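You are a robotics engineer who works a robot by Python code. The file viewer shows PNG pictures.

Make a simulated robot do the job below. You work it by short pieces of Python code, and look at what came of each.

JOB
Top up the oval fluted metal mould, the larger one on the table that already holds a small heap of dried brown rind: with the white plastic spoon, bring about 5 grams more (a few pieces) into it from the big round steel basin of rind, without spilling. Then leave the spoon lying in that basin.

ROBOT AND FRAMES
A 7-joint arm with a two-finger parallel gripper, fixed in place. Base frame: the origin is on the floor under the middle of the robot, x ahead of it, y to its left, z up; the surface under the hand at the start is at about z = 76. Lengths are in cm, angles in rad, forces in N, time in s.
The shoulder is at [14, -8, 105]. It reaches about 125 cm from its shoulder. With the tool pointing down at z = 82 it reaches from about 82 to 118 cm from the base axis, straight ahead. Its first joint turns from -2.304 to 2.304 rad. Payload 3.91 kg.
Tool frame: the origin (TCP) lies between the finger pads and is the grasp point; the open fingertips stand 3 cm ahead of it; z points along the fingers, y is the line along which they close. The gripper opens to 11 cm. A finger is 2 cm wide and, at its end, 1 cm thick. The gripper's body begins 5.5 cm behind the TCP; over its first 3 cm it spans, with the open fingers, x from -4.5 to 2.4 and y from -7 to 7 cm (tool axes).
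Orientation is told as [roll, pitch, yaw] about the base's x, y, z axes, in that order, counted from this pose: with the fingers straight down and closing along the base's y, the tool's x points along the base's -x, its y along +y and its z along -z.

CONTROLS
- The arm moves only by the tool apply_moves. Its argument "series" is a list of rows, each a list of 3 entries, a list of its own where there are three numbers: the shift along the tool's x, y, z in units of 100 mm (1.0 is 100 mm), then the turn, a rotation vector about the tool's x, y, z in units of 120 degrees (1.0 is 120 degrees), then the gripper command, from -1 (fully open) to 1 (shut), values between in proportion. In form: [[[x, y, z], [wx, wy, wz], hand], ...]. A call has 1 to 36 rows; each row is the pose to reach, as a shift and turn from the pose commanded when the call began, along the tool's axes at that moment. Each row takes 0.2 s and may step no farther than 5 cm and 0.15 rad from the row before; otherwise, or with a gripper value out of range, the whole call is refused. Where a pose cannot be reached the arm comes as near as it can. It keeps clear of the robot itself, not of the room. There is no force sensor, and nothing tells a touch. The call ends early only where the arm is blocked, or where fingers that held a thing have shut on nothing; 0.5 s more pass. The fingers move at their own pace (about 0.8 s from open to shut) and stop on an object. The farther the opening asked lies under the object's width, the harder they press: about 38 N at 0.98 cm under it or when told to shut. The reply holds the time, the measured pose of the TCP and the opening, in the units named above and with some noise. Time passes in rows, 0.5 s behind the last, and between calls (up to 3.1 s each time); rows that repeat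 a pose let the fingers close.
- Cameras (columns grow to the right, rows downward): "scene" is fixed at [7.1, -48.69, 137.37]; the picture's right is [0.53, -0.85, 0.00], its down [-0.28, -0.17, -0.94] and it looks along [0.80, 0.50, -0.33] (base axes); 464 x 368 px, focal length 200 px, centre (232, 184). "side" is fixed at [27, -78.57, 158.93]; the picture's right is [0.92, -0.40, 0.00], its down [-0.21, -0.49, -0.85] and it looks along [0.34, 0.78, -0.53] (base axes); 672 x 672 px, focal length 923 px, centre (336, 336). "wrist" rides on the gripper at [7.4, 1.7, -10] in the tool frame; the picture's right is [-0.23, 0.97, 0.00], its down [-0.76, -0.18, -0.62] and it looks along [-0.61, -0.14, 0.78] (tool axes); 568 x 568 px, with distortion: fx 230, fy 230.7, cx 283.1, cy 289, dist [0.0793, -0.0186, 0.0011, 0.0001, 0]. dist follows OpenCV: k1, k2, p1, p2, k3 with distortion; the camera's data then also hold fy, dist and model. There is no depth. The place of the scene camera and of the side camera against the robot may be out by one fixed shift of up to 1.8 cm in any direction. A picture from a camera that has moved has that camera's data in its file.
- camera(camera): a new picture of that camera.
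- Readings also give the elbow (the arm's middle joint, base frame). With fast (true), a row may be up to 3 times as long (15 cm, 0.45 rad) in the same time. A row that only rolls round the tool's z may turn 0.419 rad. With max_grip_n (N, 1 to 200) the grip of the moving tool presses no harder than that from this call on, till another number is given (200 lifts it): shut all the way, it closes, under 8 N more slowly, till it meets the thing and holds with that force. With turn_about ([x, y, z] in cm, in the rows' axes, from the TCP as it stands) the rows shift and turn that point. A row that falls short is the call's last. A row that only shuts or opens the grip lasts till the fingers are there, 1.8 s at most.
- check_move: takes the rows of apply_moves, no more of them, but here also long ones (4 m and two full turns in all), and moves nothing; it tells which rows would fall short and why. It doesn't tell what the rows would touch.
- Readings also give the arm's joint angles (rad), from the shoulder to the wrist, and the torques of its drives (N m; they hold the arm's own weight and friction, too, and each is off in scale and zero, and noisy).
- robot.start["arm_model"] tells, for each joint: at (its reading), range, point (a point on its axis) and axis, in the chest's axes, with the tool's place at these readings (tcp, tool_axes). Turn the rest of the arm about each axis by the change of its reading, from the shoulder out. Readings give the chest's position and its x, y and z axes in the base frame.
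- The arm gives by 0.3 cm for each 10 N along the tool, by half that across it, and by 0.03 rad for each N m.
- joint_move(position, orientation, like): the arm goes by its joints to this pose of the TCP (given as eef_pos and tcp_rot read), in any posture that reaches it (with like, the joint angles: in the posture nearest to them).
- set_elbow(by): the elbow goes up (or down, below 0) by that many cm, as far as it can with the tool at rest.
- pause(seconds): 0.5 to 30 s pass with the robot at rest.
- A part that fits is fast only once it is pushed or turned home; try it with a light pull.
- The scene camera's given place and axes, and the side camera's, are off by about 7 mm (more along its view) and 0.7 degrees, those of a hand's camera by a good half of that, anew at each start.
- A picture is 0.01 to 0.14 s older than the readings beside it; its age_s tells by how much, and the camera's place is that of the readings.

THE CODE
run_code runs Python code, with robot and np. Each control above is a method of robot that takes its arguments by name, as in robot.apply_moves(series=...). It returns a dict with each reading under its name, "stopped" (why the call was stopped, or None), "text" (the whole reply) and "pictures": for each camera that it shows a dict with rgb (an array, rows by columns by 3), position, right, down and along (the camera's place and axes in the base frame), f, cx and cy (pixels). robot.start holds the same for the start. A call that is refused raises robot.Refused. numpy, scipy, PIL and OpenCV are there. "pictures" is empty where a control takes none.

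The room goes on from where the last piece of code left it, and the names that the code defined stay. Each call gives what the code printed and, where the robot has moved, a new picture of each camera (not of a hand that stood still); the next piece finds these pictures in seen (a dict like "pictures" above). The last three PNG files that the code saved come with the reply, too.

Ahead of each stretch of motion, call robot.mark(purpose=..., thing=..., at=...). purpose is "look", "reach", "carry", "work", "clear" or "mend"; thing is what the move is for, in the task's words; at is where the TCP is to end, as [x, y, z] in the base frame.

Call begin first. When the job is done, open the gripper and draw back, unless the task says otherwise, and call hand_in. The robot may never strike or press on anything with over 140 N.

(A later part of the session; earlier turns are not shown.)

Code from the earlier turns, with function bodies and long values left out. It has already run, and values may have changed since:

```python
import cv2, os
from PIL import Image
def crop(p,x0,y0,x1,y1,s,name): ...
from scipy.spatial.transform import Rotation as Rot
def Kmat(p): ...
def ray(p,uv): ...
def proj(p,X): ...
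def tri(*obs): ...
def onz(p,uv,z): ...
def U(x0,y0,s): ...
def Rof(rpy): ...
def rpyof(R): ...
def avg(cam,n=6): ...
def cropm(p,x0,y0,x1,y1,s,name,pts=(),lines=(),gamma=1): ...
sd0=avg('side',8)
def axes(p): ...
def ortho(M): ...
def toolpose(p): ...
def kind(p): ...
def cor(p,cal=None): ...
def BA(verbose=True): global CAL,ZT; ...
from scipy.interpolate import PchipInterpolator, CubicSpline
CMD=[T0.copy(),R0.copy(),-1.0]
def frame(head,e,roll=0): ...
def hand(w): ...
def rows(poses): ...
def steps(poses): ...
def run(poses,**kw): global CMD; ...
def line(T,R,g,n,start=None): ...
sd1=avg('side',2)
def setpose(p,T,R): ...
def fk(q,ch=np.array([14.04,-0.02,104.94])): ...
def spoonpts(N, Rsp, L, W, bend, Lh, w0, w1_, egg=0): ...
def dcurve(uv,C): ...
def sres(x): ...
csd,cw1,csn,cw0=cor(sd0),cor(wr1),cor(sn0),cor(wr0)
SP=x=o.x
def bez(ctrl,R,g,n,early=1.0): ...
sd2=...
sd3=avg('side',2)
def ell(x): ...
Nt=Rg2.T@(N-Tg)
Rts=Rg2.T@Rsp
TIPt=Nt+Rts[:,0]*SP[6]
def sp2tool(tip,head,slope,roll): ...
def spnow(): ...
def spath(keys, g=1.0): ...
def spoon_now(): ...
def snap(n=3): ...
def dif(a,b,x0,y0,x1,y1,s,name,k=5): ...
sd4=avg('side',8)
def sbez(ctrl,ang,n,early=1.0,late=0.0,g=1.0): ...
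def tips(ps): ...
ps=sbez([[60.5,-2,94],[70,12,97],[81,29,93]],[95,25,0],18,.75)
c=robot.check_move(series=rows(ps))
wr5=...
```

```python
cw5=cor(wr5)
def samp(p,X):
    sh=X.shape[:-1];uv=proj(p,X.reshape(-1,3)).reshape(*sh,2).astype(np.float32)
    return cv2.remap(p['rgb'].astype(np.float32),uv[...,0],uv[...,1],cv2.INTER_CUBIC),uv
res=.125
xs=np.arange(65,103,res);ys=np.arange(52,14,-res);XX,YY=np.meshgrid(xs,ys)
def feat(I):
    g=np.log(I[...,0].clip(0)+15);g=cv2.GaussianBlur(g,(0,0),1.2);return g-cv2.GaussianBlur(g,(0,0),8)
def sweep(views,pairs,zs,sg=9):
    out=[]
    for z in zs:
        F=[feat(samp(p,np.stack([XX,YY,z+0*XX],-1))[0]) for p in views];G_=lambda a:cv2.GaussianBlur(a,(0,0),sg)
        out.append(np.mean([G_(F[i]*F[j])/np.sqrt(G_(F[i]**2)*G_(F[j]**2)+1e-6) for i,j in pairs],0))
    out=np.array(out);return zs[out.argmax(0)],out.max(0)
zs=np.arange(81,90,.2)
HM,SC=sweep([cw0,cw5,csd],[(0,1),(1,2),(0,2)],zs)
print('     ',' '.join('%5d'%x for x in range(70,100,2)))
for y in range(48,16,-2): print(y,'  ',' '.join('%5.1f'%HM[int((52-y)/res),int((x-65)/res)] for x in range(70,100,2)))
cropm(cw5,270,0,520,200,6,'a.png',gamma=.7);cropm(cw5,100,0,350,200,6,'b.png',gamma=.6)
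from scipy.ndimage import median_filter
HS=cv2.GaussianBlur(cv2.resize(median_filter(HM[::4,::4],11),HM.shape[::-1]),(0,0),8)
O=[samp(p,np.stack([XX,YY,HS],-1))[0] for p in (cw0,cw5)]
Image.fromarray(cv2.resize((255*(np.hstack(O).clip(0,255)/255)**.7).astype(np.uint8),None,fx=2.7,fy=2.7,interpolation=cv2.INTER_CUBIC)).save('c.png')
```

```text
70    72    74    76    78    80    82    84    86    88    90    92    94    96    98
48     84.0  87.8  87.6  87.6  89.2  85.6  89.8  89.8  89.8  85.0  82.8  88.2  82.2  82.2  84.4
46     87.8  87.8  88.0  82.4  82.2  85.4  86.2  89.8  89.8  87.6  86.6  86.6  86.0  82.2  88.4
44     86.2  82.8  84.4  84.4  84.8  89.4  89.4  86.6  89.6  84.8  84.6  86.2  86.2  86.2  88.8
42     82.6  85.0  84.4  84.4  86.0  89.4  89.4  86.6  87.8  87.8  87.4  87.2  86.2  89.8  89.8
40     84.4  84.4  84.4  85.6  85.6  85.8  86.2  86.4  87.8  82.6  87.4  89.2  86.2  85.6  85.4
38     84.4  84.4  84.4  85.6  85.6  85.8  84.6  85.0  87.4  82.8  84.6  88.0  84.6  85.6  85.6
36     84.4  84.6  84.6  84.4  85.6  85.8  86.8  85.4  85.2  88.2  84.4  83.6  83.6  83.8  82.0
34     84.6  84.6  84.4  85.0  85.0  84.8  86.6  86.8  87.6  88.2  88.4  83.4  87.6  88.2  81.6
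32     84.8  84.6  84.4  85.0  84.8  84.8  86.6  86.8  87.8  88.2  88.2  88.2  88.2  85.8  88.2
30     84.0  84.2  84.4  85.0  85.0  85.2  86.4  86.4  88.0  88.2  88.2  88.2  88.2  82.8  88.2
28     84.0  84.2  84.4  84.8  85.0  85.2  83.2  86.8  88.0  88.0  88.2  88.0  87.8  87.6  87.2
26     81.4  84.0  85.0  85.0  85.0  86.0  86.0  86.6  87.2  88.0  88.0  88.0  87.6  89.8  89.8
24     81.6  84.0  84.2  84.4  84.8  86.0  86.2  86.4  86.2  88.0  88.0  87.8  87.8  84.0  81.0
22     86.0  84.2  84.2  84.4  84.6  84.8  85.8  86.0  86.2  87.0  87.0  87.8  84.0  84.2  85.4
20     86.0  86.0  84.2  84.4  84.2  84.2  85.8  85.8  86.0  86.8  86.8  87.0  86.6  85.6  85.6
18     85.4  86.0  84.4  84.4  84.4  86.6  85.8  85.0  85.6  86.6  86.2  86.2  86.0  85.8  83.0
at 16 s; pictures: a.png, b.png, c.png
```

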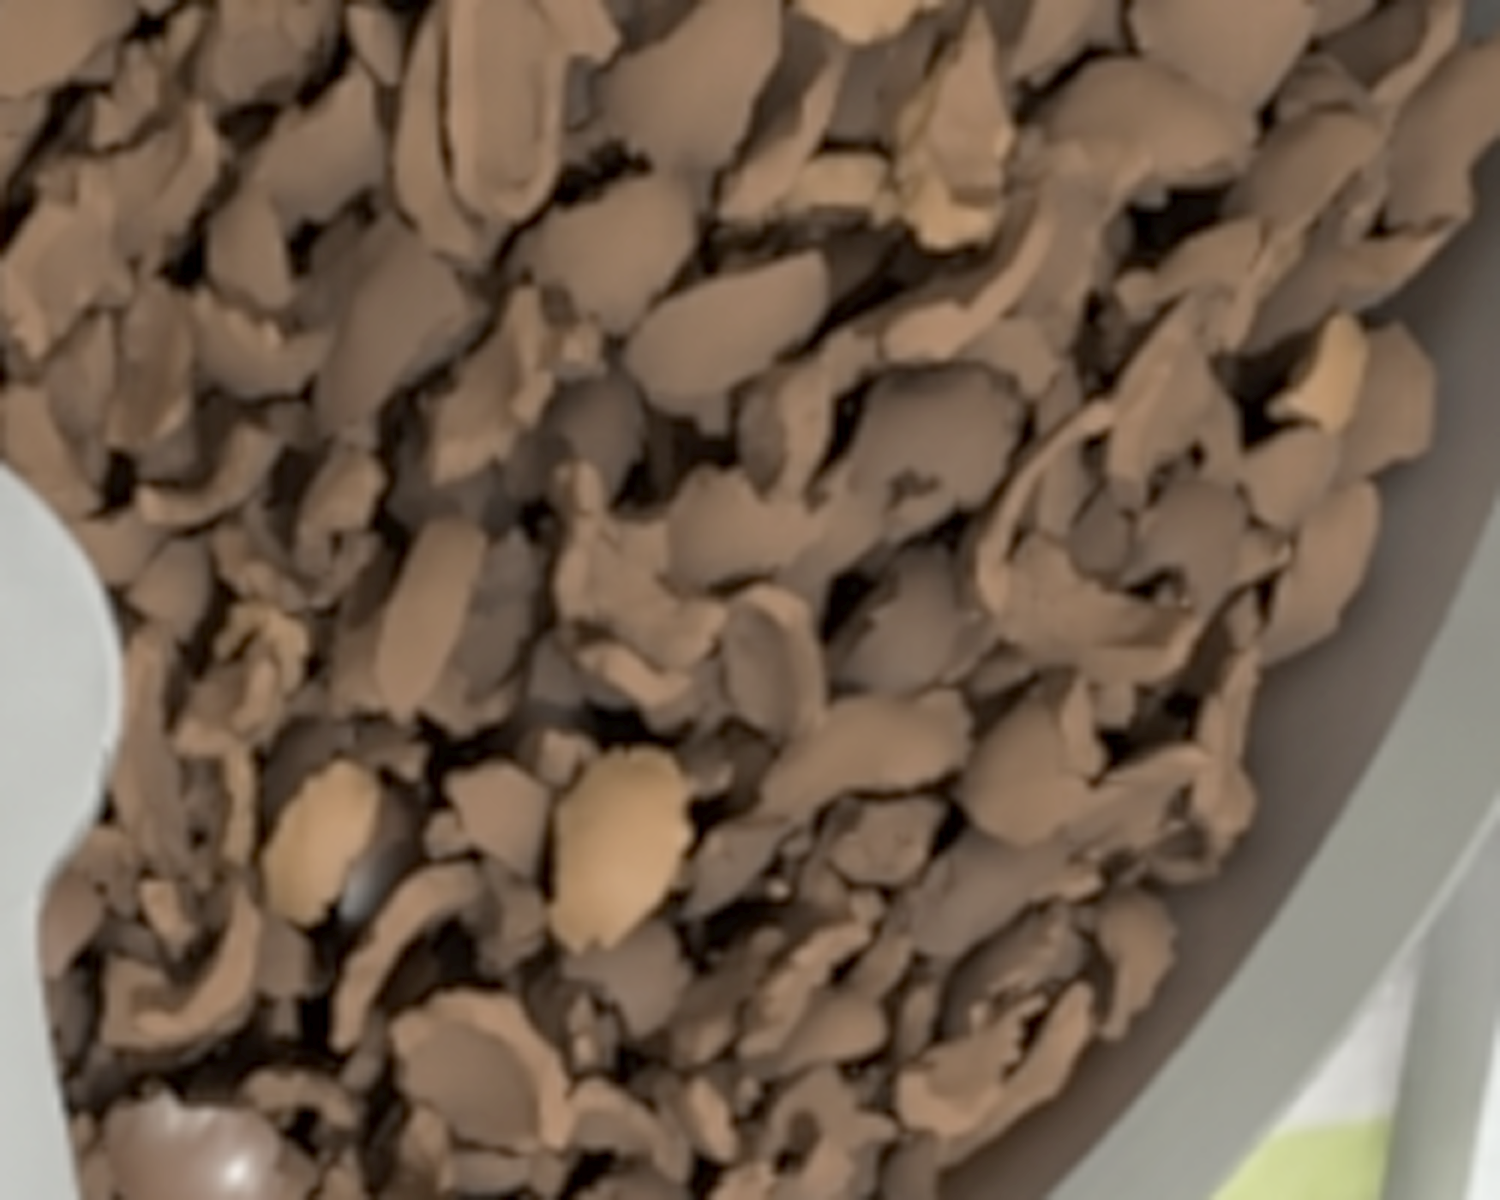

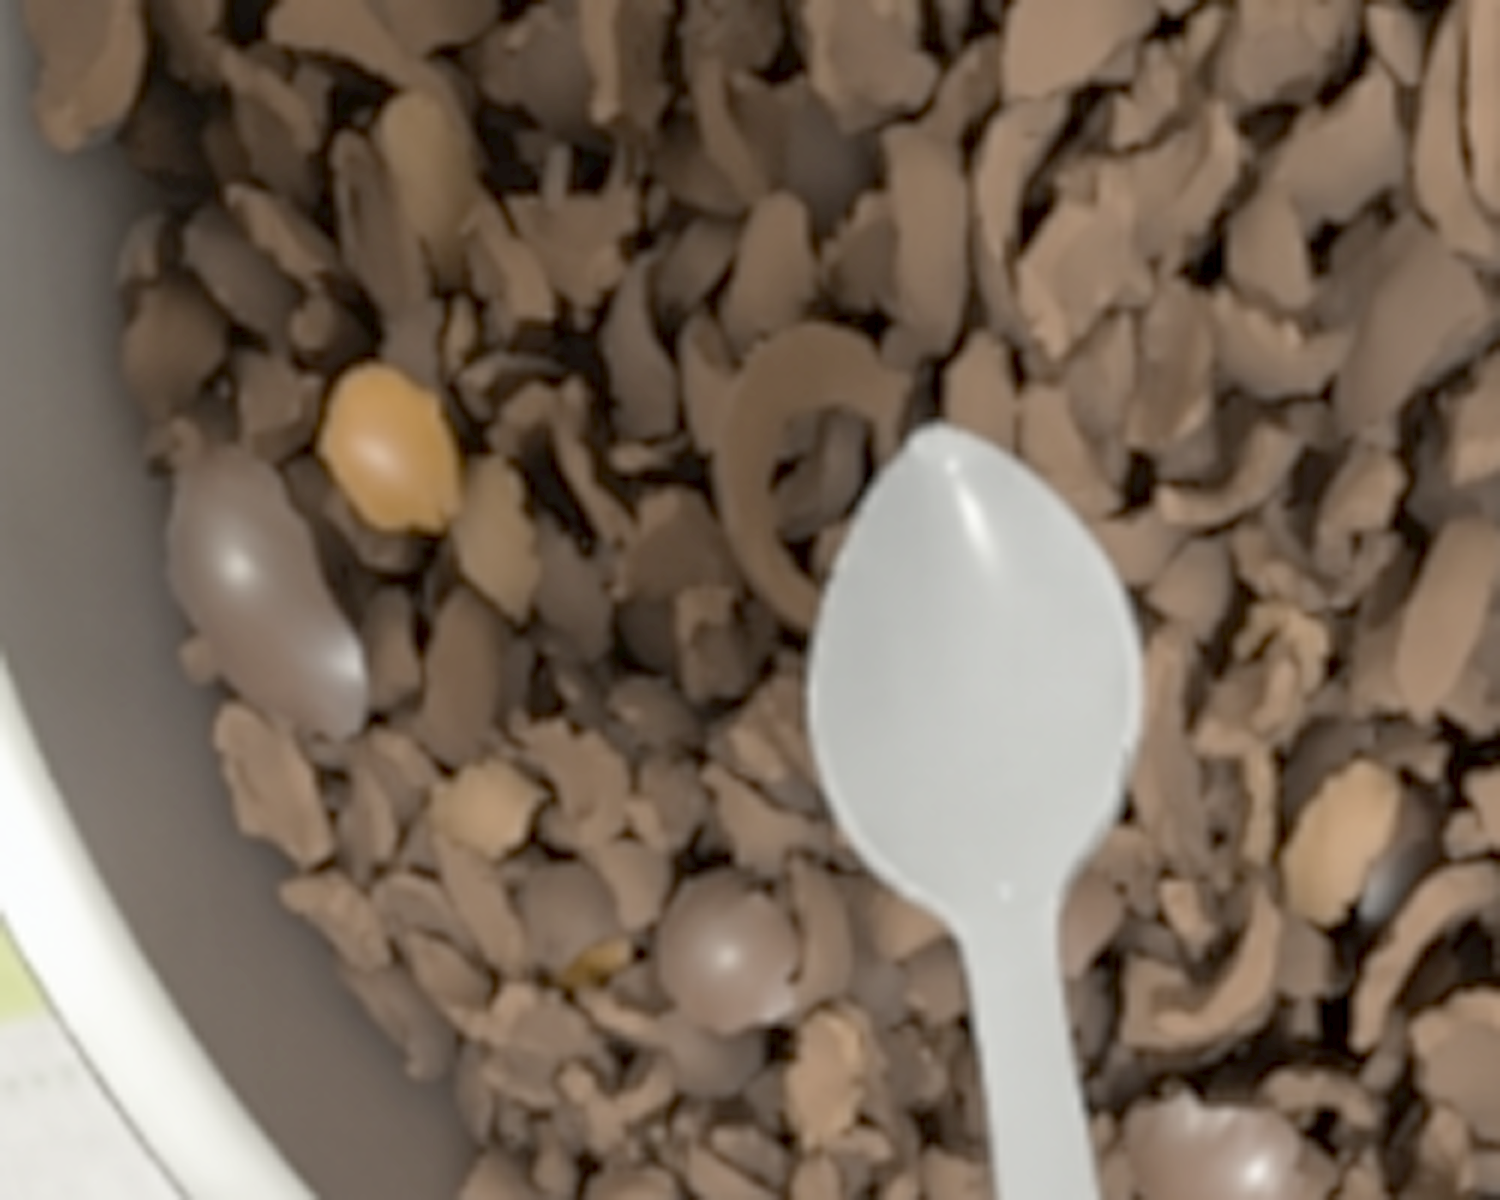

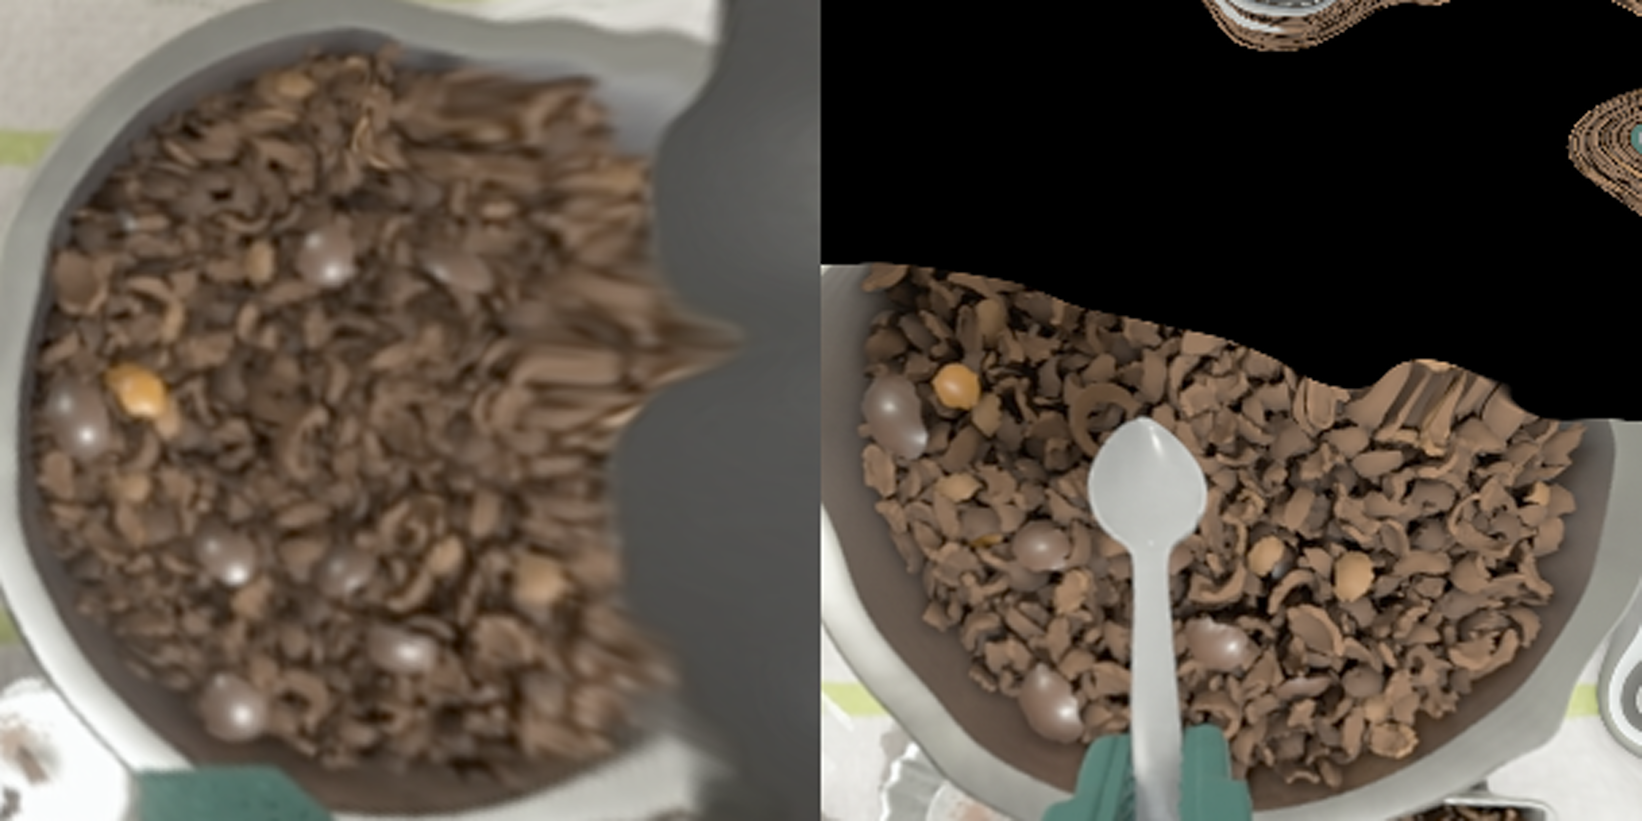

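```python
wr5=avg('wrist',16);setpose(wr5,CMD[0],CMD[1]);cw5=cor(wr5)
def enh(p,x0,y0,x1,y1,s,name,sg=25,pts=(),lab=None,lines=()):
    I=p['rgb'].astype(np.float32);L=cv2.GaussianBlur(np.minimum(I[...,0],130),(0,0),sg)
    J=I/L[...,None]*120;J=J+1.0*(J-cv2.GaussianBlur(J,(0,0),1.2))
    q=dict(p);q['rgb']=J.clip(0,255).astype(np.uint8);cropm(q,x0,y0,x1,y1,s,name,pts,lines)
enh(cw5,130,0,360,150,7,'a.png',12)
enh(csd,295,262,455,362,10,'b.png')
enh(cw0,205,205,365,335,9,'c.png')
```

```text
at 16 s; pictures: a.png, b.png, c.png
```

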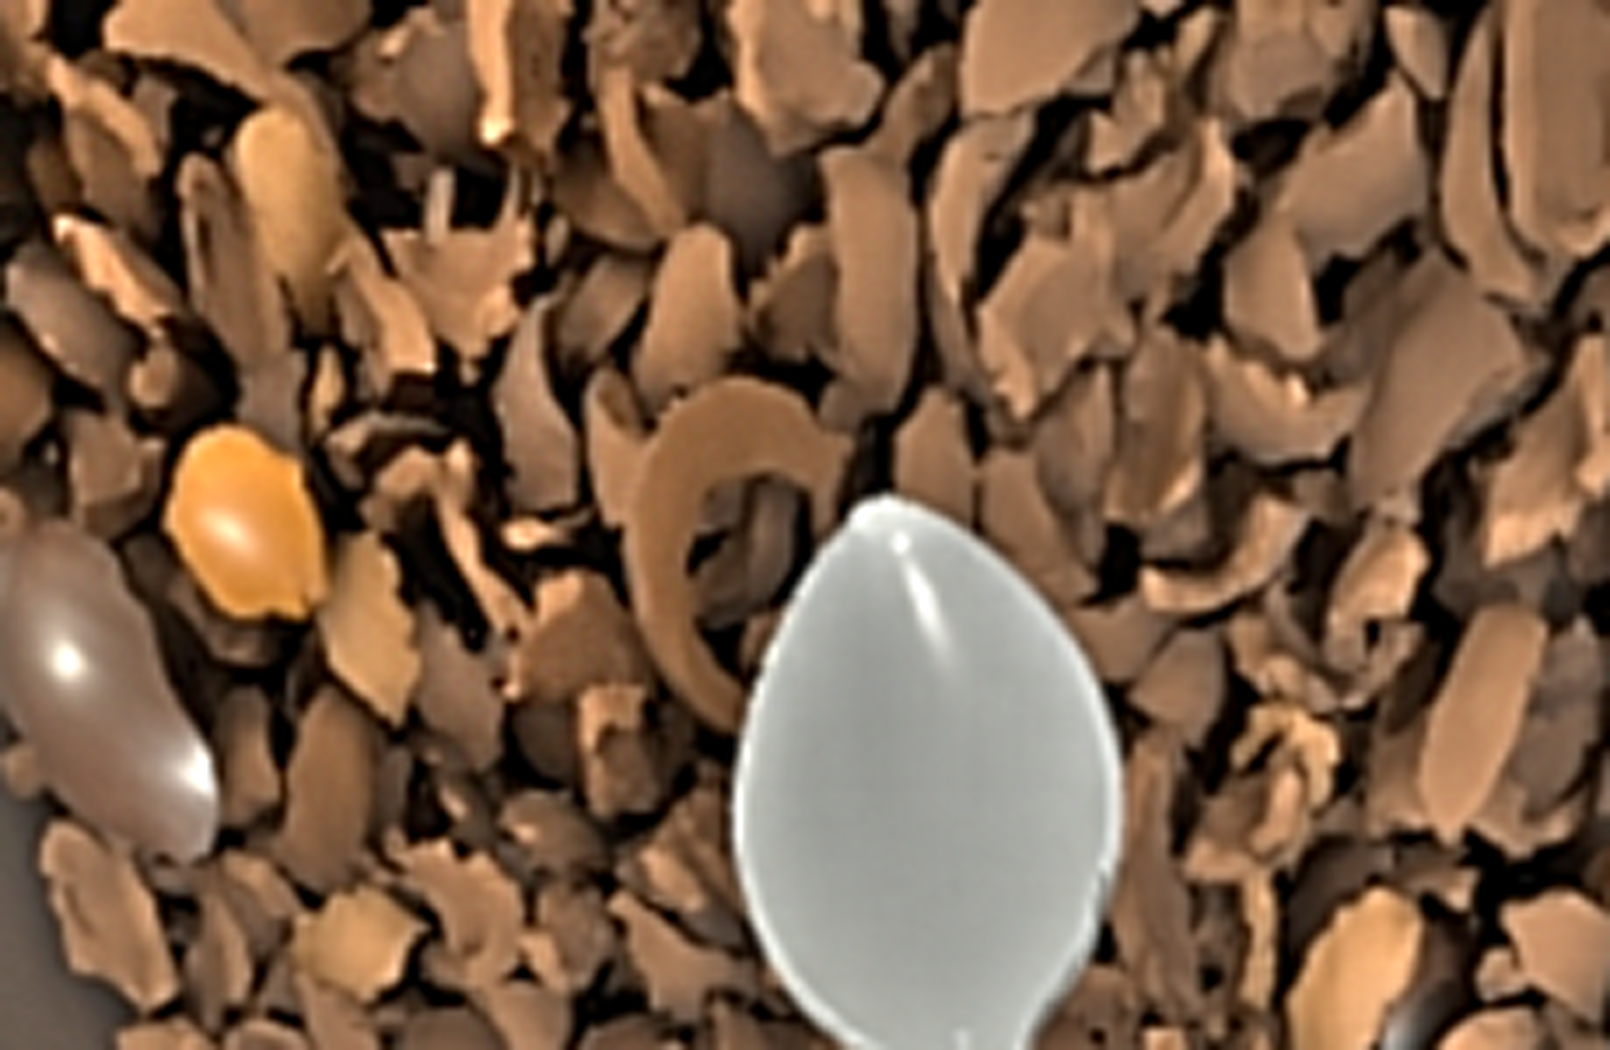

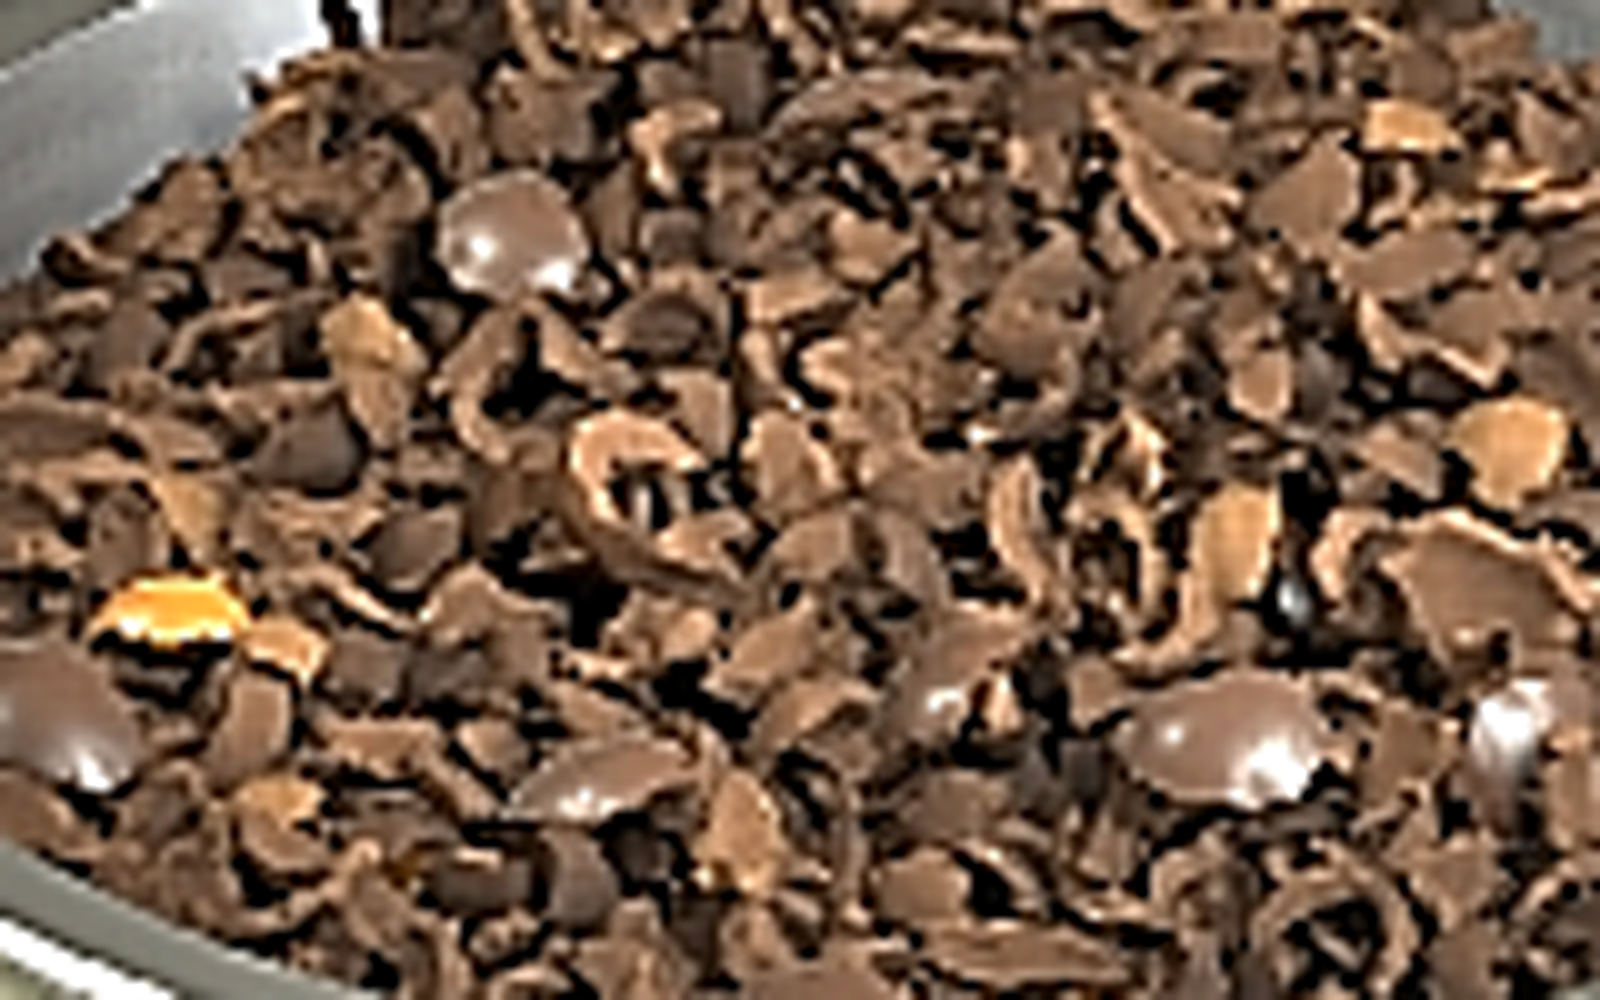

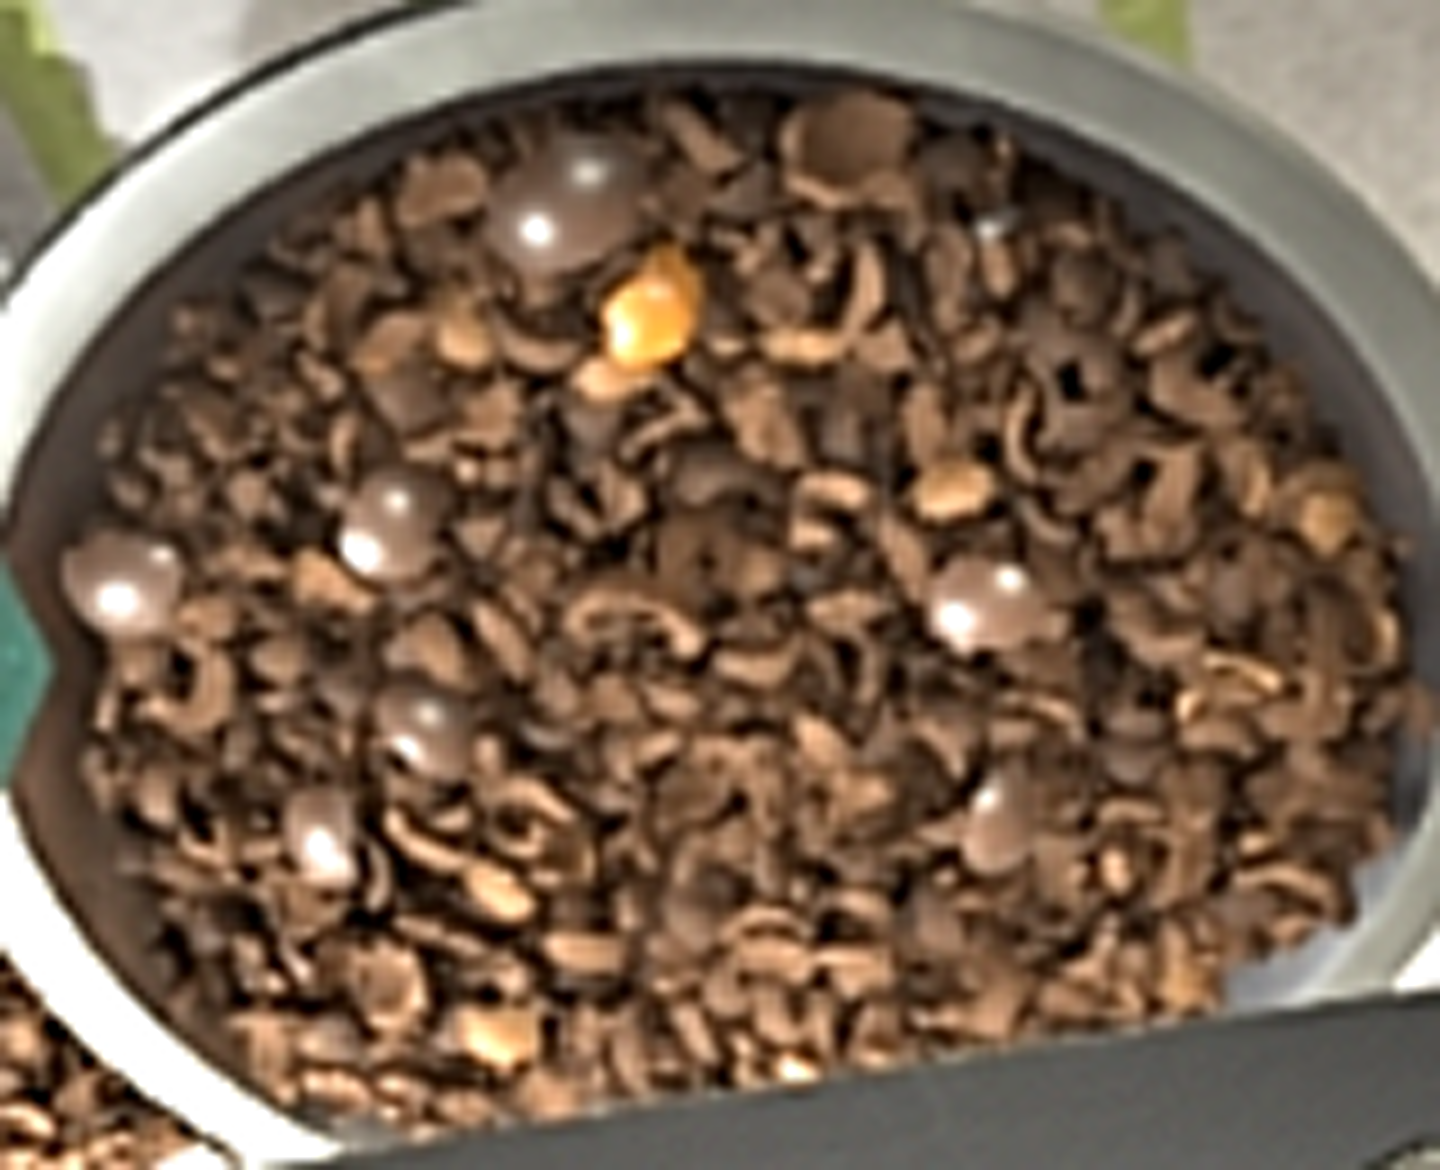

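```python
ps=spath([(6,[80.7,28.8,87.3,90,40,0])]);print(steps(ps))
robot.mark(purpose='work',thing='scoop rind from the big round steel basin',at=ps[-1][0].tolist())
r6=run(ps);wr6,sd6=snap(12);cw6=cor(wr6)
enh(cw6,110,0,410,200,5,'a.png',14)
cropm(cor(sd6),290,240,490,380,7,'b.png',lines=spoon_now(),gamma=.7)
```

```text
(np.float64(0.9008311494591441), 0.06643390417689195)
t: 17.2
eef_pos: [80.77, 19.03, 96.74]
tcp_rot: [-0.002, 0.118, -1.574]
width: 1.1
joint angles: [-0.916, 0.691, -0.777, 1.787, 0.744, 0.935, 1.361]
joint torques: [2.17, -40.46, -5.02, -15.01, -0.05, 0.15, 0.22]
elbow: [38.86, 19.36, 144.88]
joints allow a turn about the tool's z of: [1.92, -5.76]
chest position: [14.04, -0.02, 104.94]
chest axes: [[1.0, 0.0, 0.0], [0.0, 1.0, 0.0], [0.0, 0.0, 1.0]]
stopped None cmd [80.7  19.   96.72] err [0.07 0.03 0.02] [-0.24  0.11 -0.17]
at 17 s; pictures: scene, wrist, side, a.png, b.png
```

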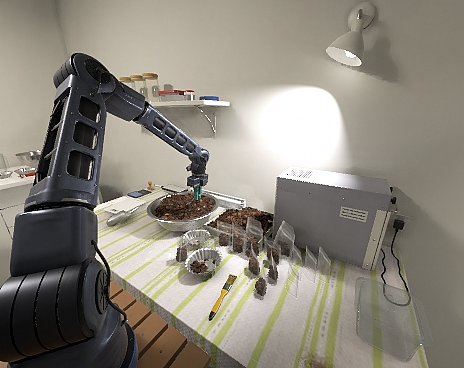

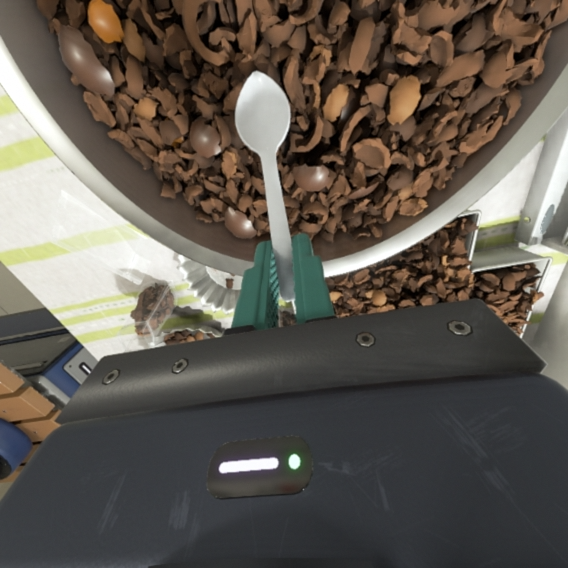

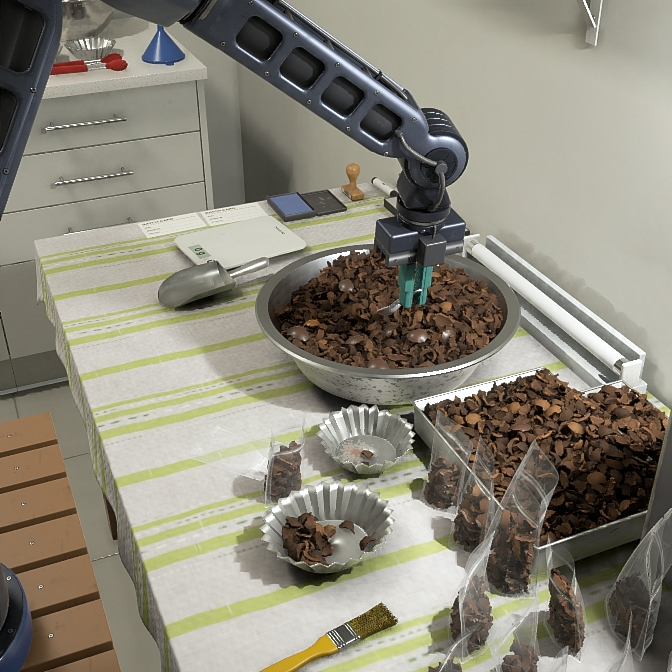

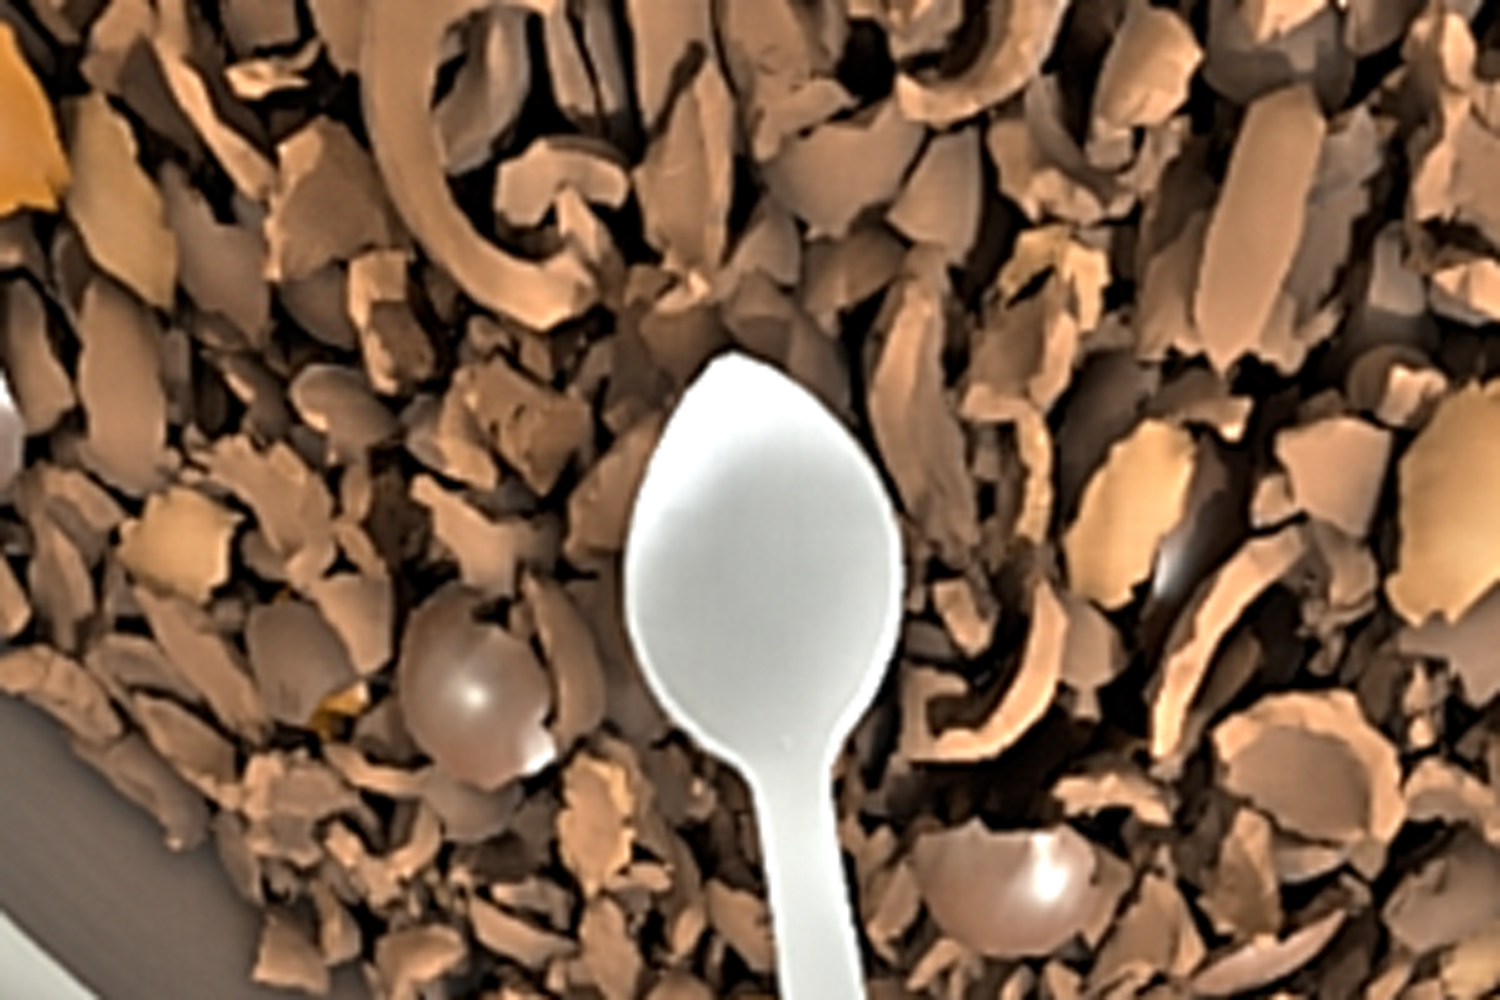

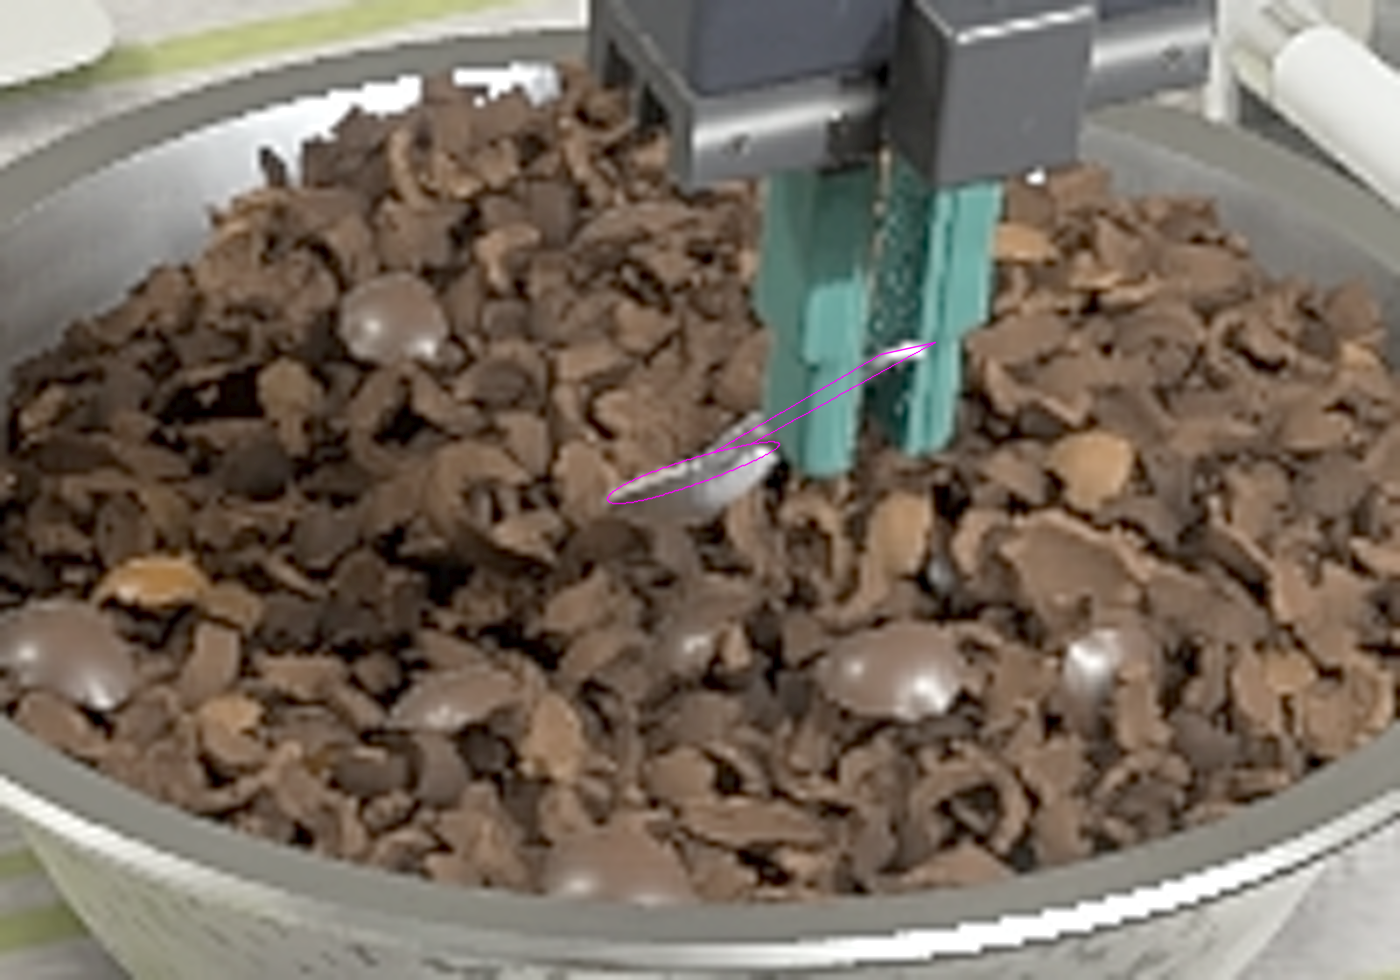

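```python
res=.0625
xs=np.arange(66,92,res);ys=np.arange(42,20,-res);XX,YY=np.meshgrid(xs,ys)
zs=np.arange(81,90,.15)
HM,SC=sweep([cw5,cw6],[(0,1)],zs,sg=7)
HM2,SC2=sweep([cw5,cw0,csd],[(0,1),(0,2),(1,2)],zs,sg=12)
def grid(I,s):
    I=cv2.resize(I,None,fx=s,fy=s,interpolation=cv2.INTER_CUBIC)
    for x in range(int(xs[0])+2,int(xs[-1]),2):
        u=int((x-xs[0])/res*s);cv2.putText(I,str(x),(u-10,14),0,.5,(255,255,255),1)
        for y in range(int(ys[-1])+2,int(ys[0]),2):
            v=int((ys[0]-y)/res*s);cv2.circle(I,(u,v),2,(0,255,255),-1);cv2.putText(I,str(y),(2,v+4),0,.5,(255,255,255),1)
    return I
cm=lambda H_,S_,t:cv2.applyColorMap(((H_-82)/7*255).clip(0,255).astype(np.uint8),cv2.COLORMAP_TURBO)[...,::-1]*(S_>t)[...,None].astype(np.uint8)
Image.fromarray(np.hstack([grid(cm(HM,SC,.6),2),grid(cm(HM2,SC2,.2),2)])).save('a.png')
ZS=np.clip(84.6+np.clip(XX-77,0,99)*.29,0,88)
def orth(p,Z):
    I=samp(p,np.stack([XX,YY,Z],-1))[0];L=cv2.GaussianBlur(np.clip(I[...,0],30,130),(0,0),30)
    return (I/L[...,None]*110).clip(0,255).astype(np.uint8)
Image.fromarray(grid(orth(cw5,ZS),3.5)).save('b.png');Image.fromarray(grid(orth(cw0,ZS),3.5)).save('c.png')
print('     ',' '.join('%5d'%x for x in range(71,88,1)))
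for y in range(35,26,-1): print(y,'  ',' '.join('%5.1f'%HM[int((42-y)/res),int((x-66)/res)] if SC[int((42-y)/res),int((x-66)/res)]>.6 else '    -' for x in range(71,88,1)))
```

```text
71    72    73    74    75    76    77    78    79    80    81    82    83    84    85    86    87
35        -     -     -     -     -     -     -     -     -     -     -     -     -     -     -     -     -
34     84.5  86.6     -     -     -     -     -     -     -     -     -     -     -     -     -     -     -
33     85.7  86.3  86.1  86.6  87.2     -     -     -     -     -     -     -     -     -     -     -     -
32     86.4  86.7  85.5  86.3  86.3  86.7  86.9     -     -     -     -     -     -     -     -     -     -
31     86.1     -  85.7  85.8  86.6  87.0  87.0  87.2  87.5     -     -     -     -     -     -     -     -
30     86.1  86.3  85.8  85.8  85.8  86.1  86.6  88.2     -     -     -     -  87.5  87.8  87.8  87.6     -
29     85.1  85.7  85.2  85.8  86.3  86.0  86.3     -     -     -     -     -     -  87.2  87.8  87.9  88.1
28     84.9  85.4  85.2  85.7  85.4  85.5  85.8     -     -     -     -     -     -  87.3  87.3  87.8  88.2
27        -  85.4  85.2  85.5  85.7  85.8  85.7  85.4     -     -     -     -     -  86.9  87.3  87.9  88.1
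at 17 s; pictures: a.png, b.png, c.png
```

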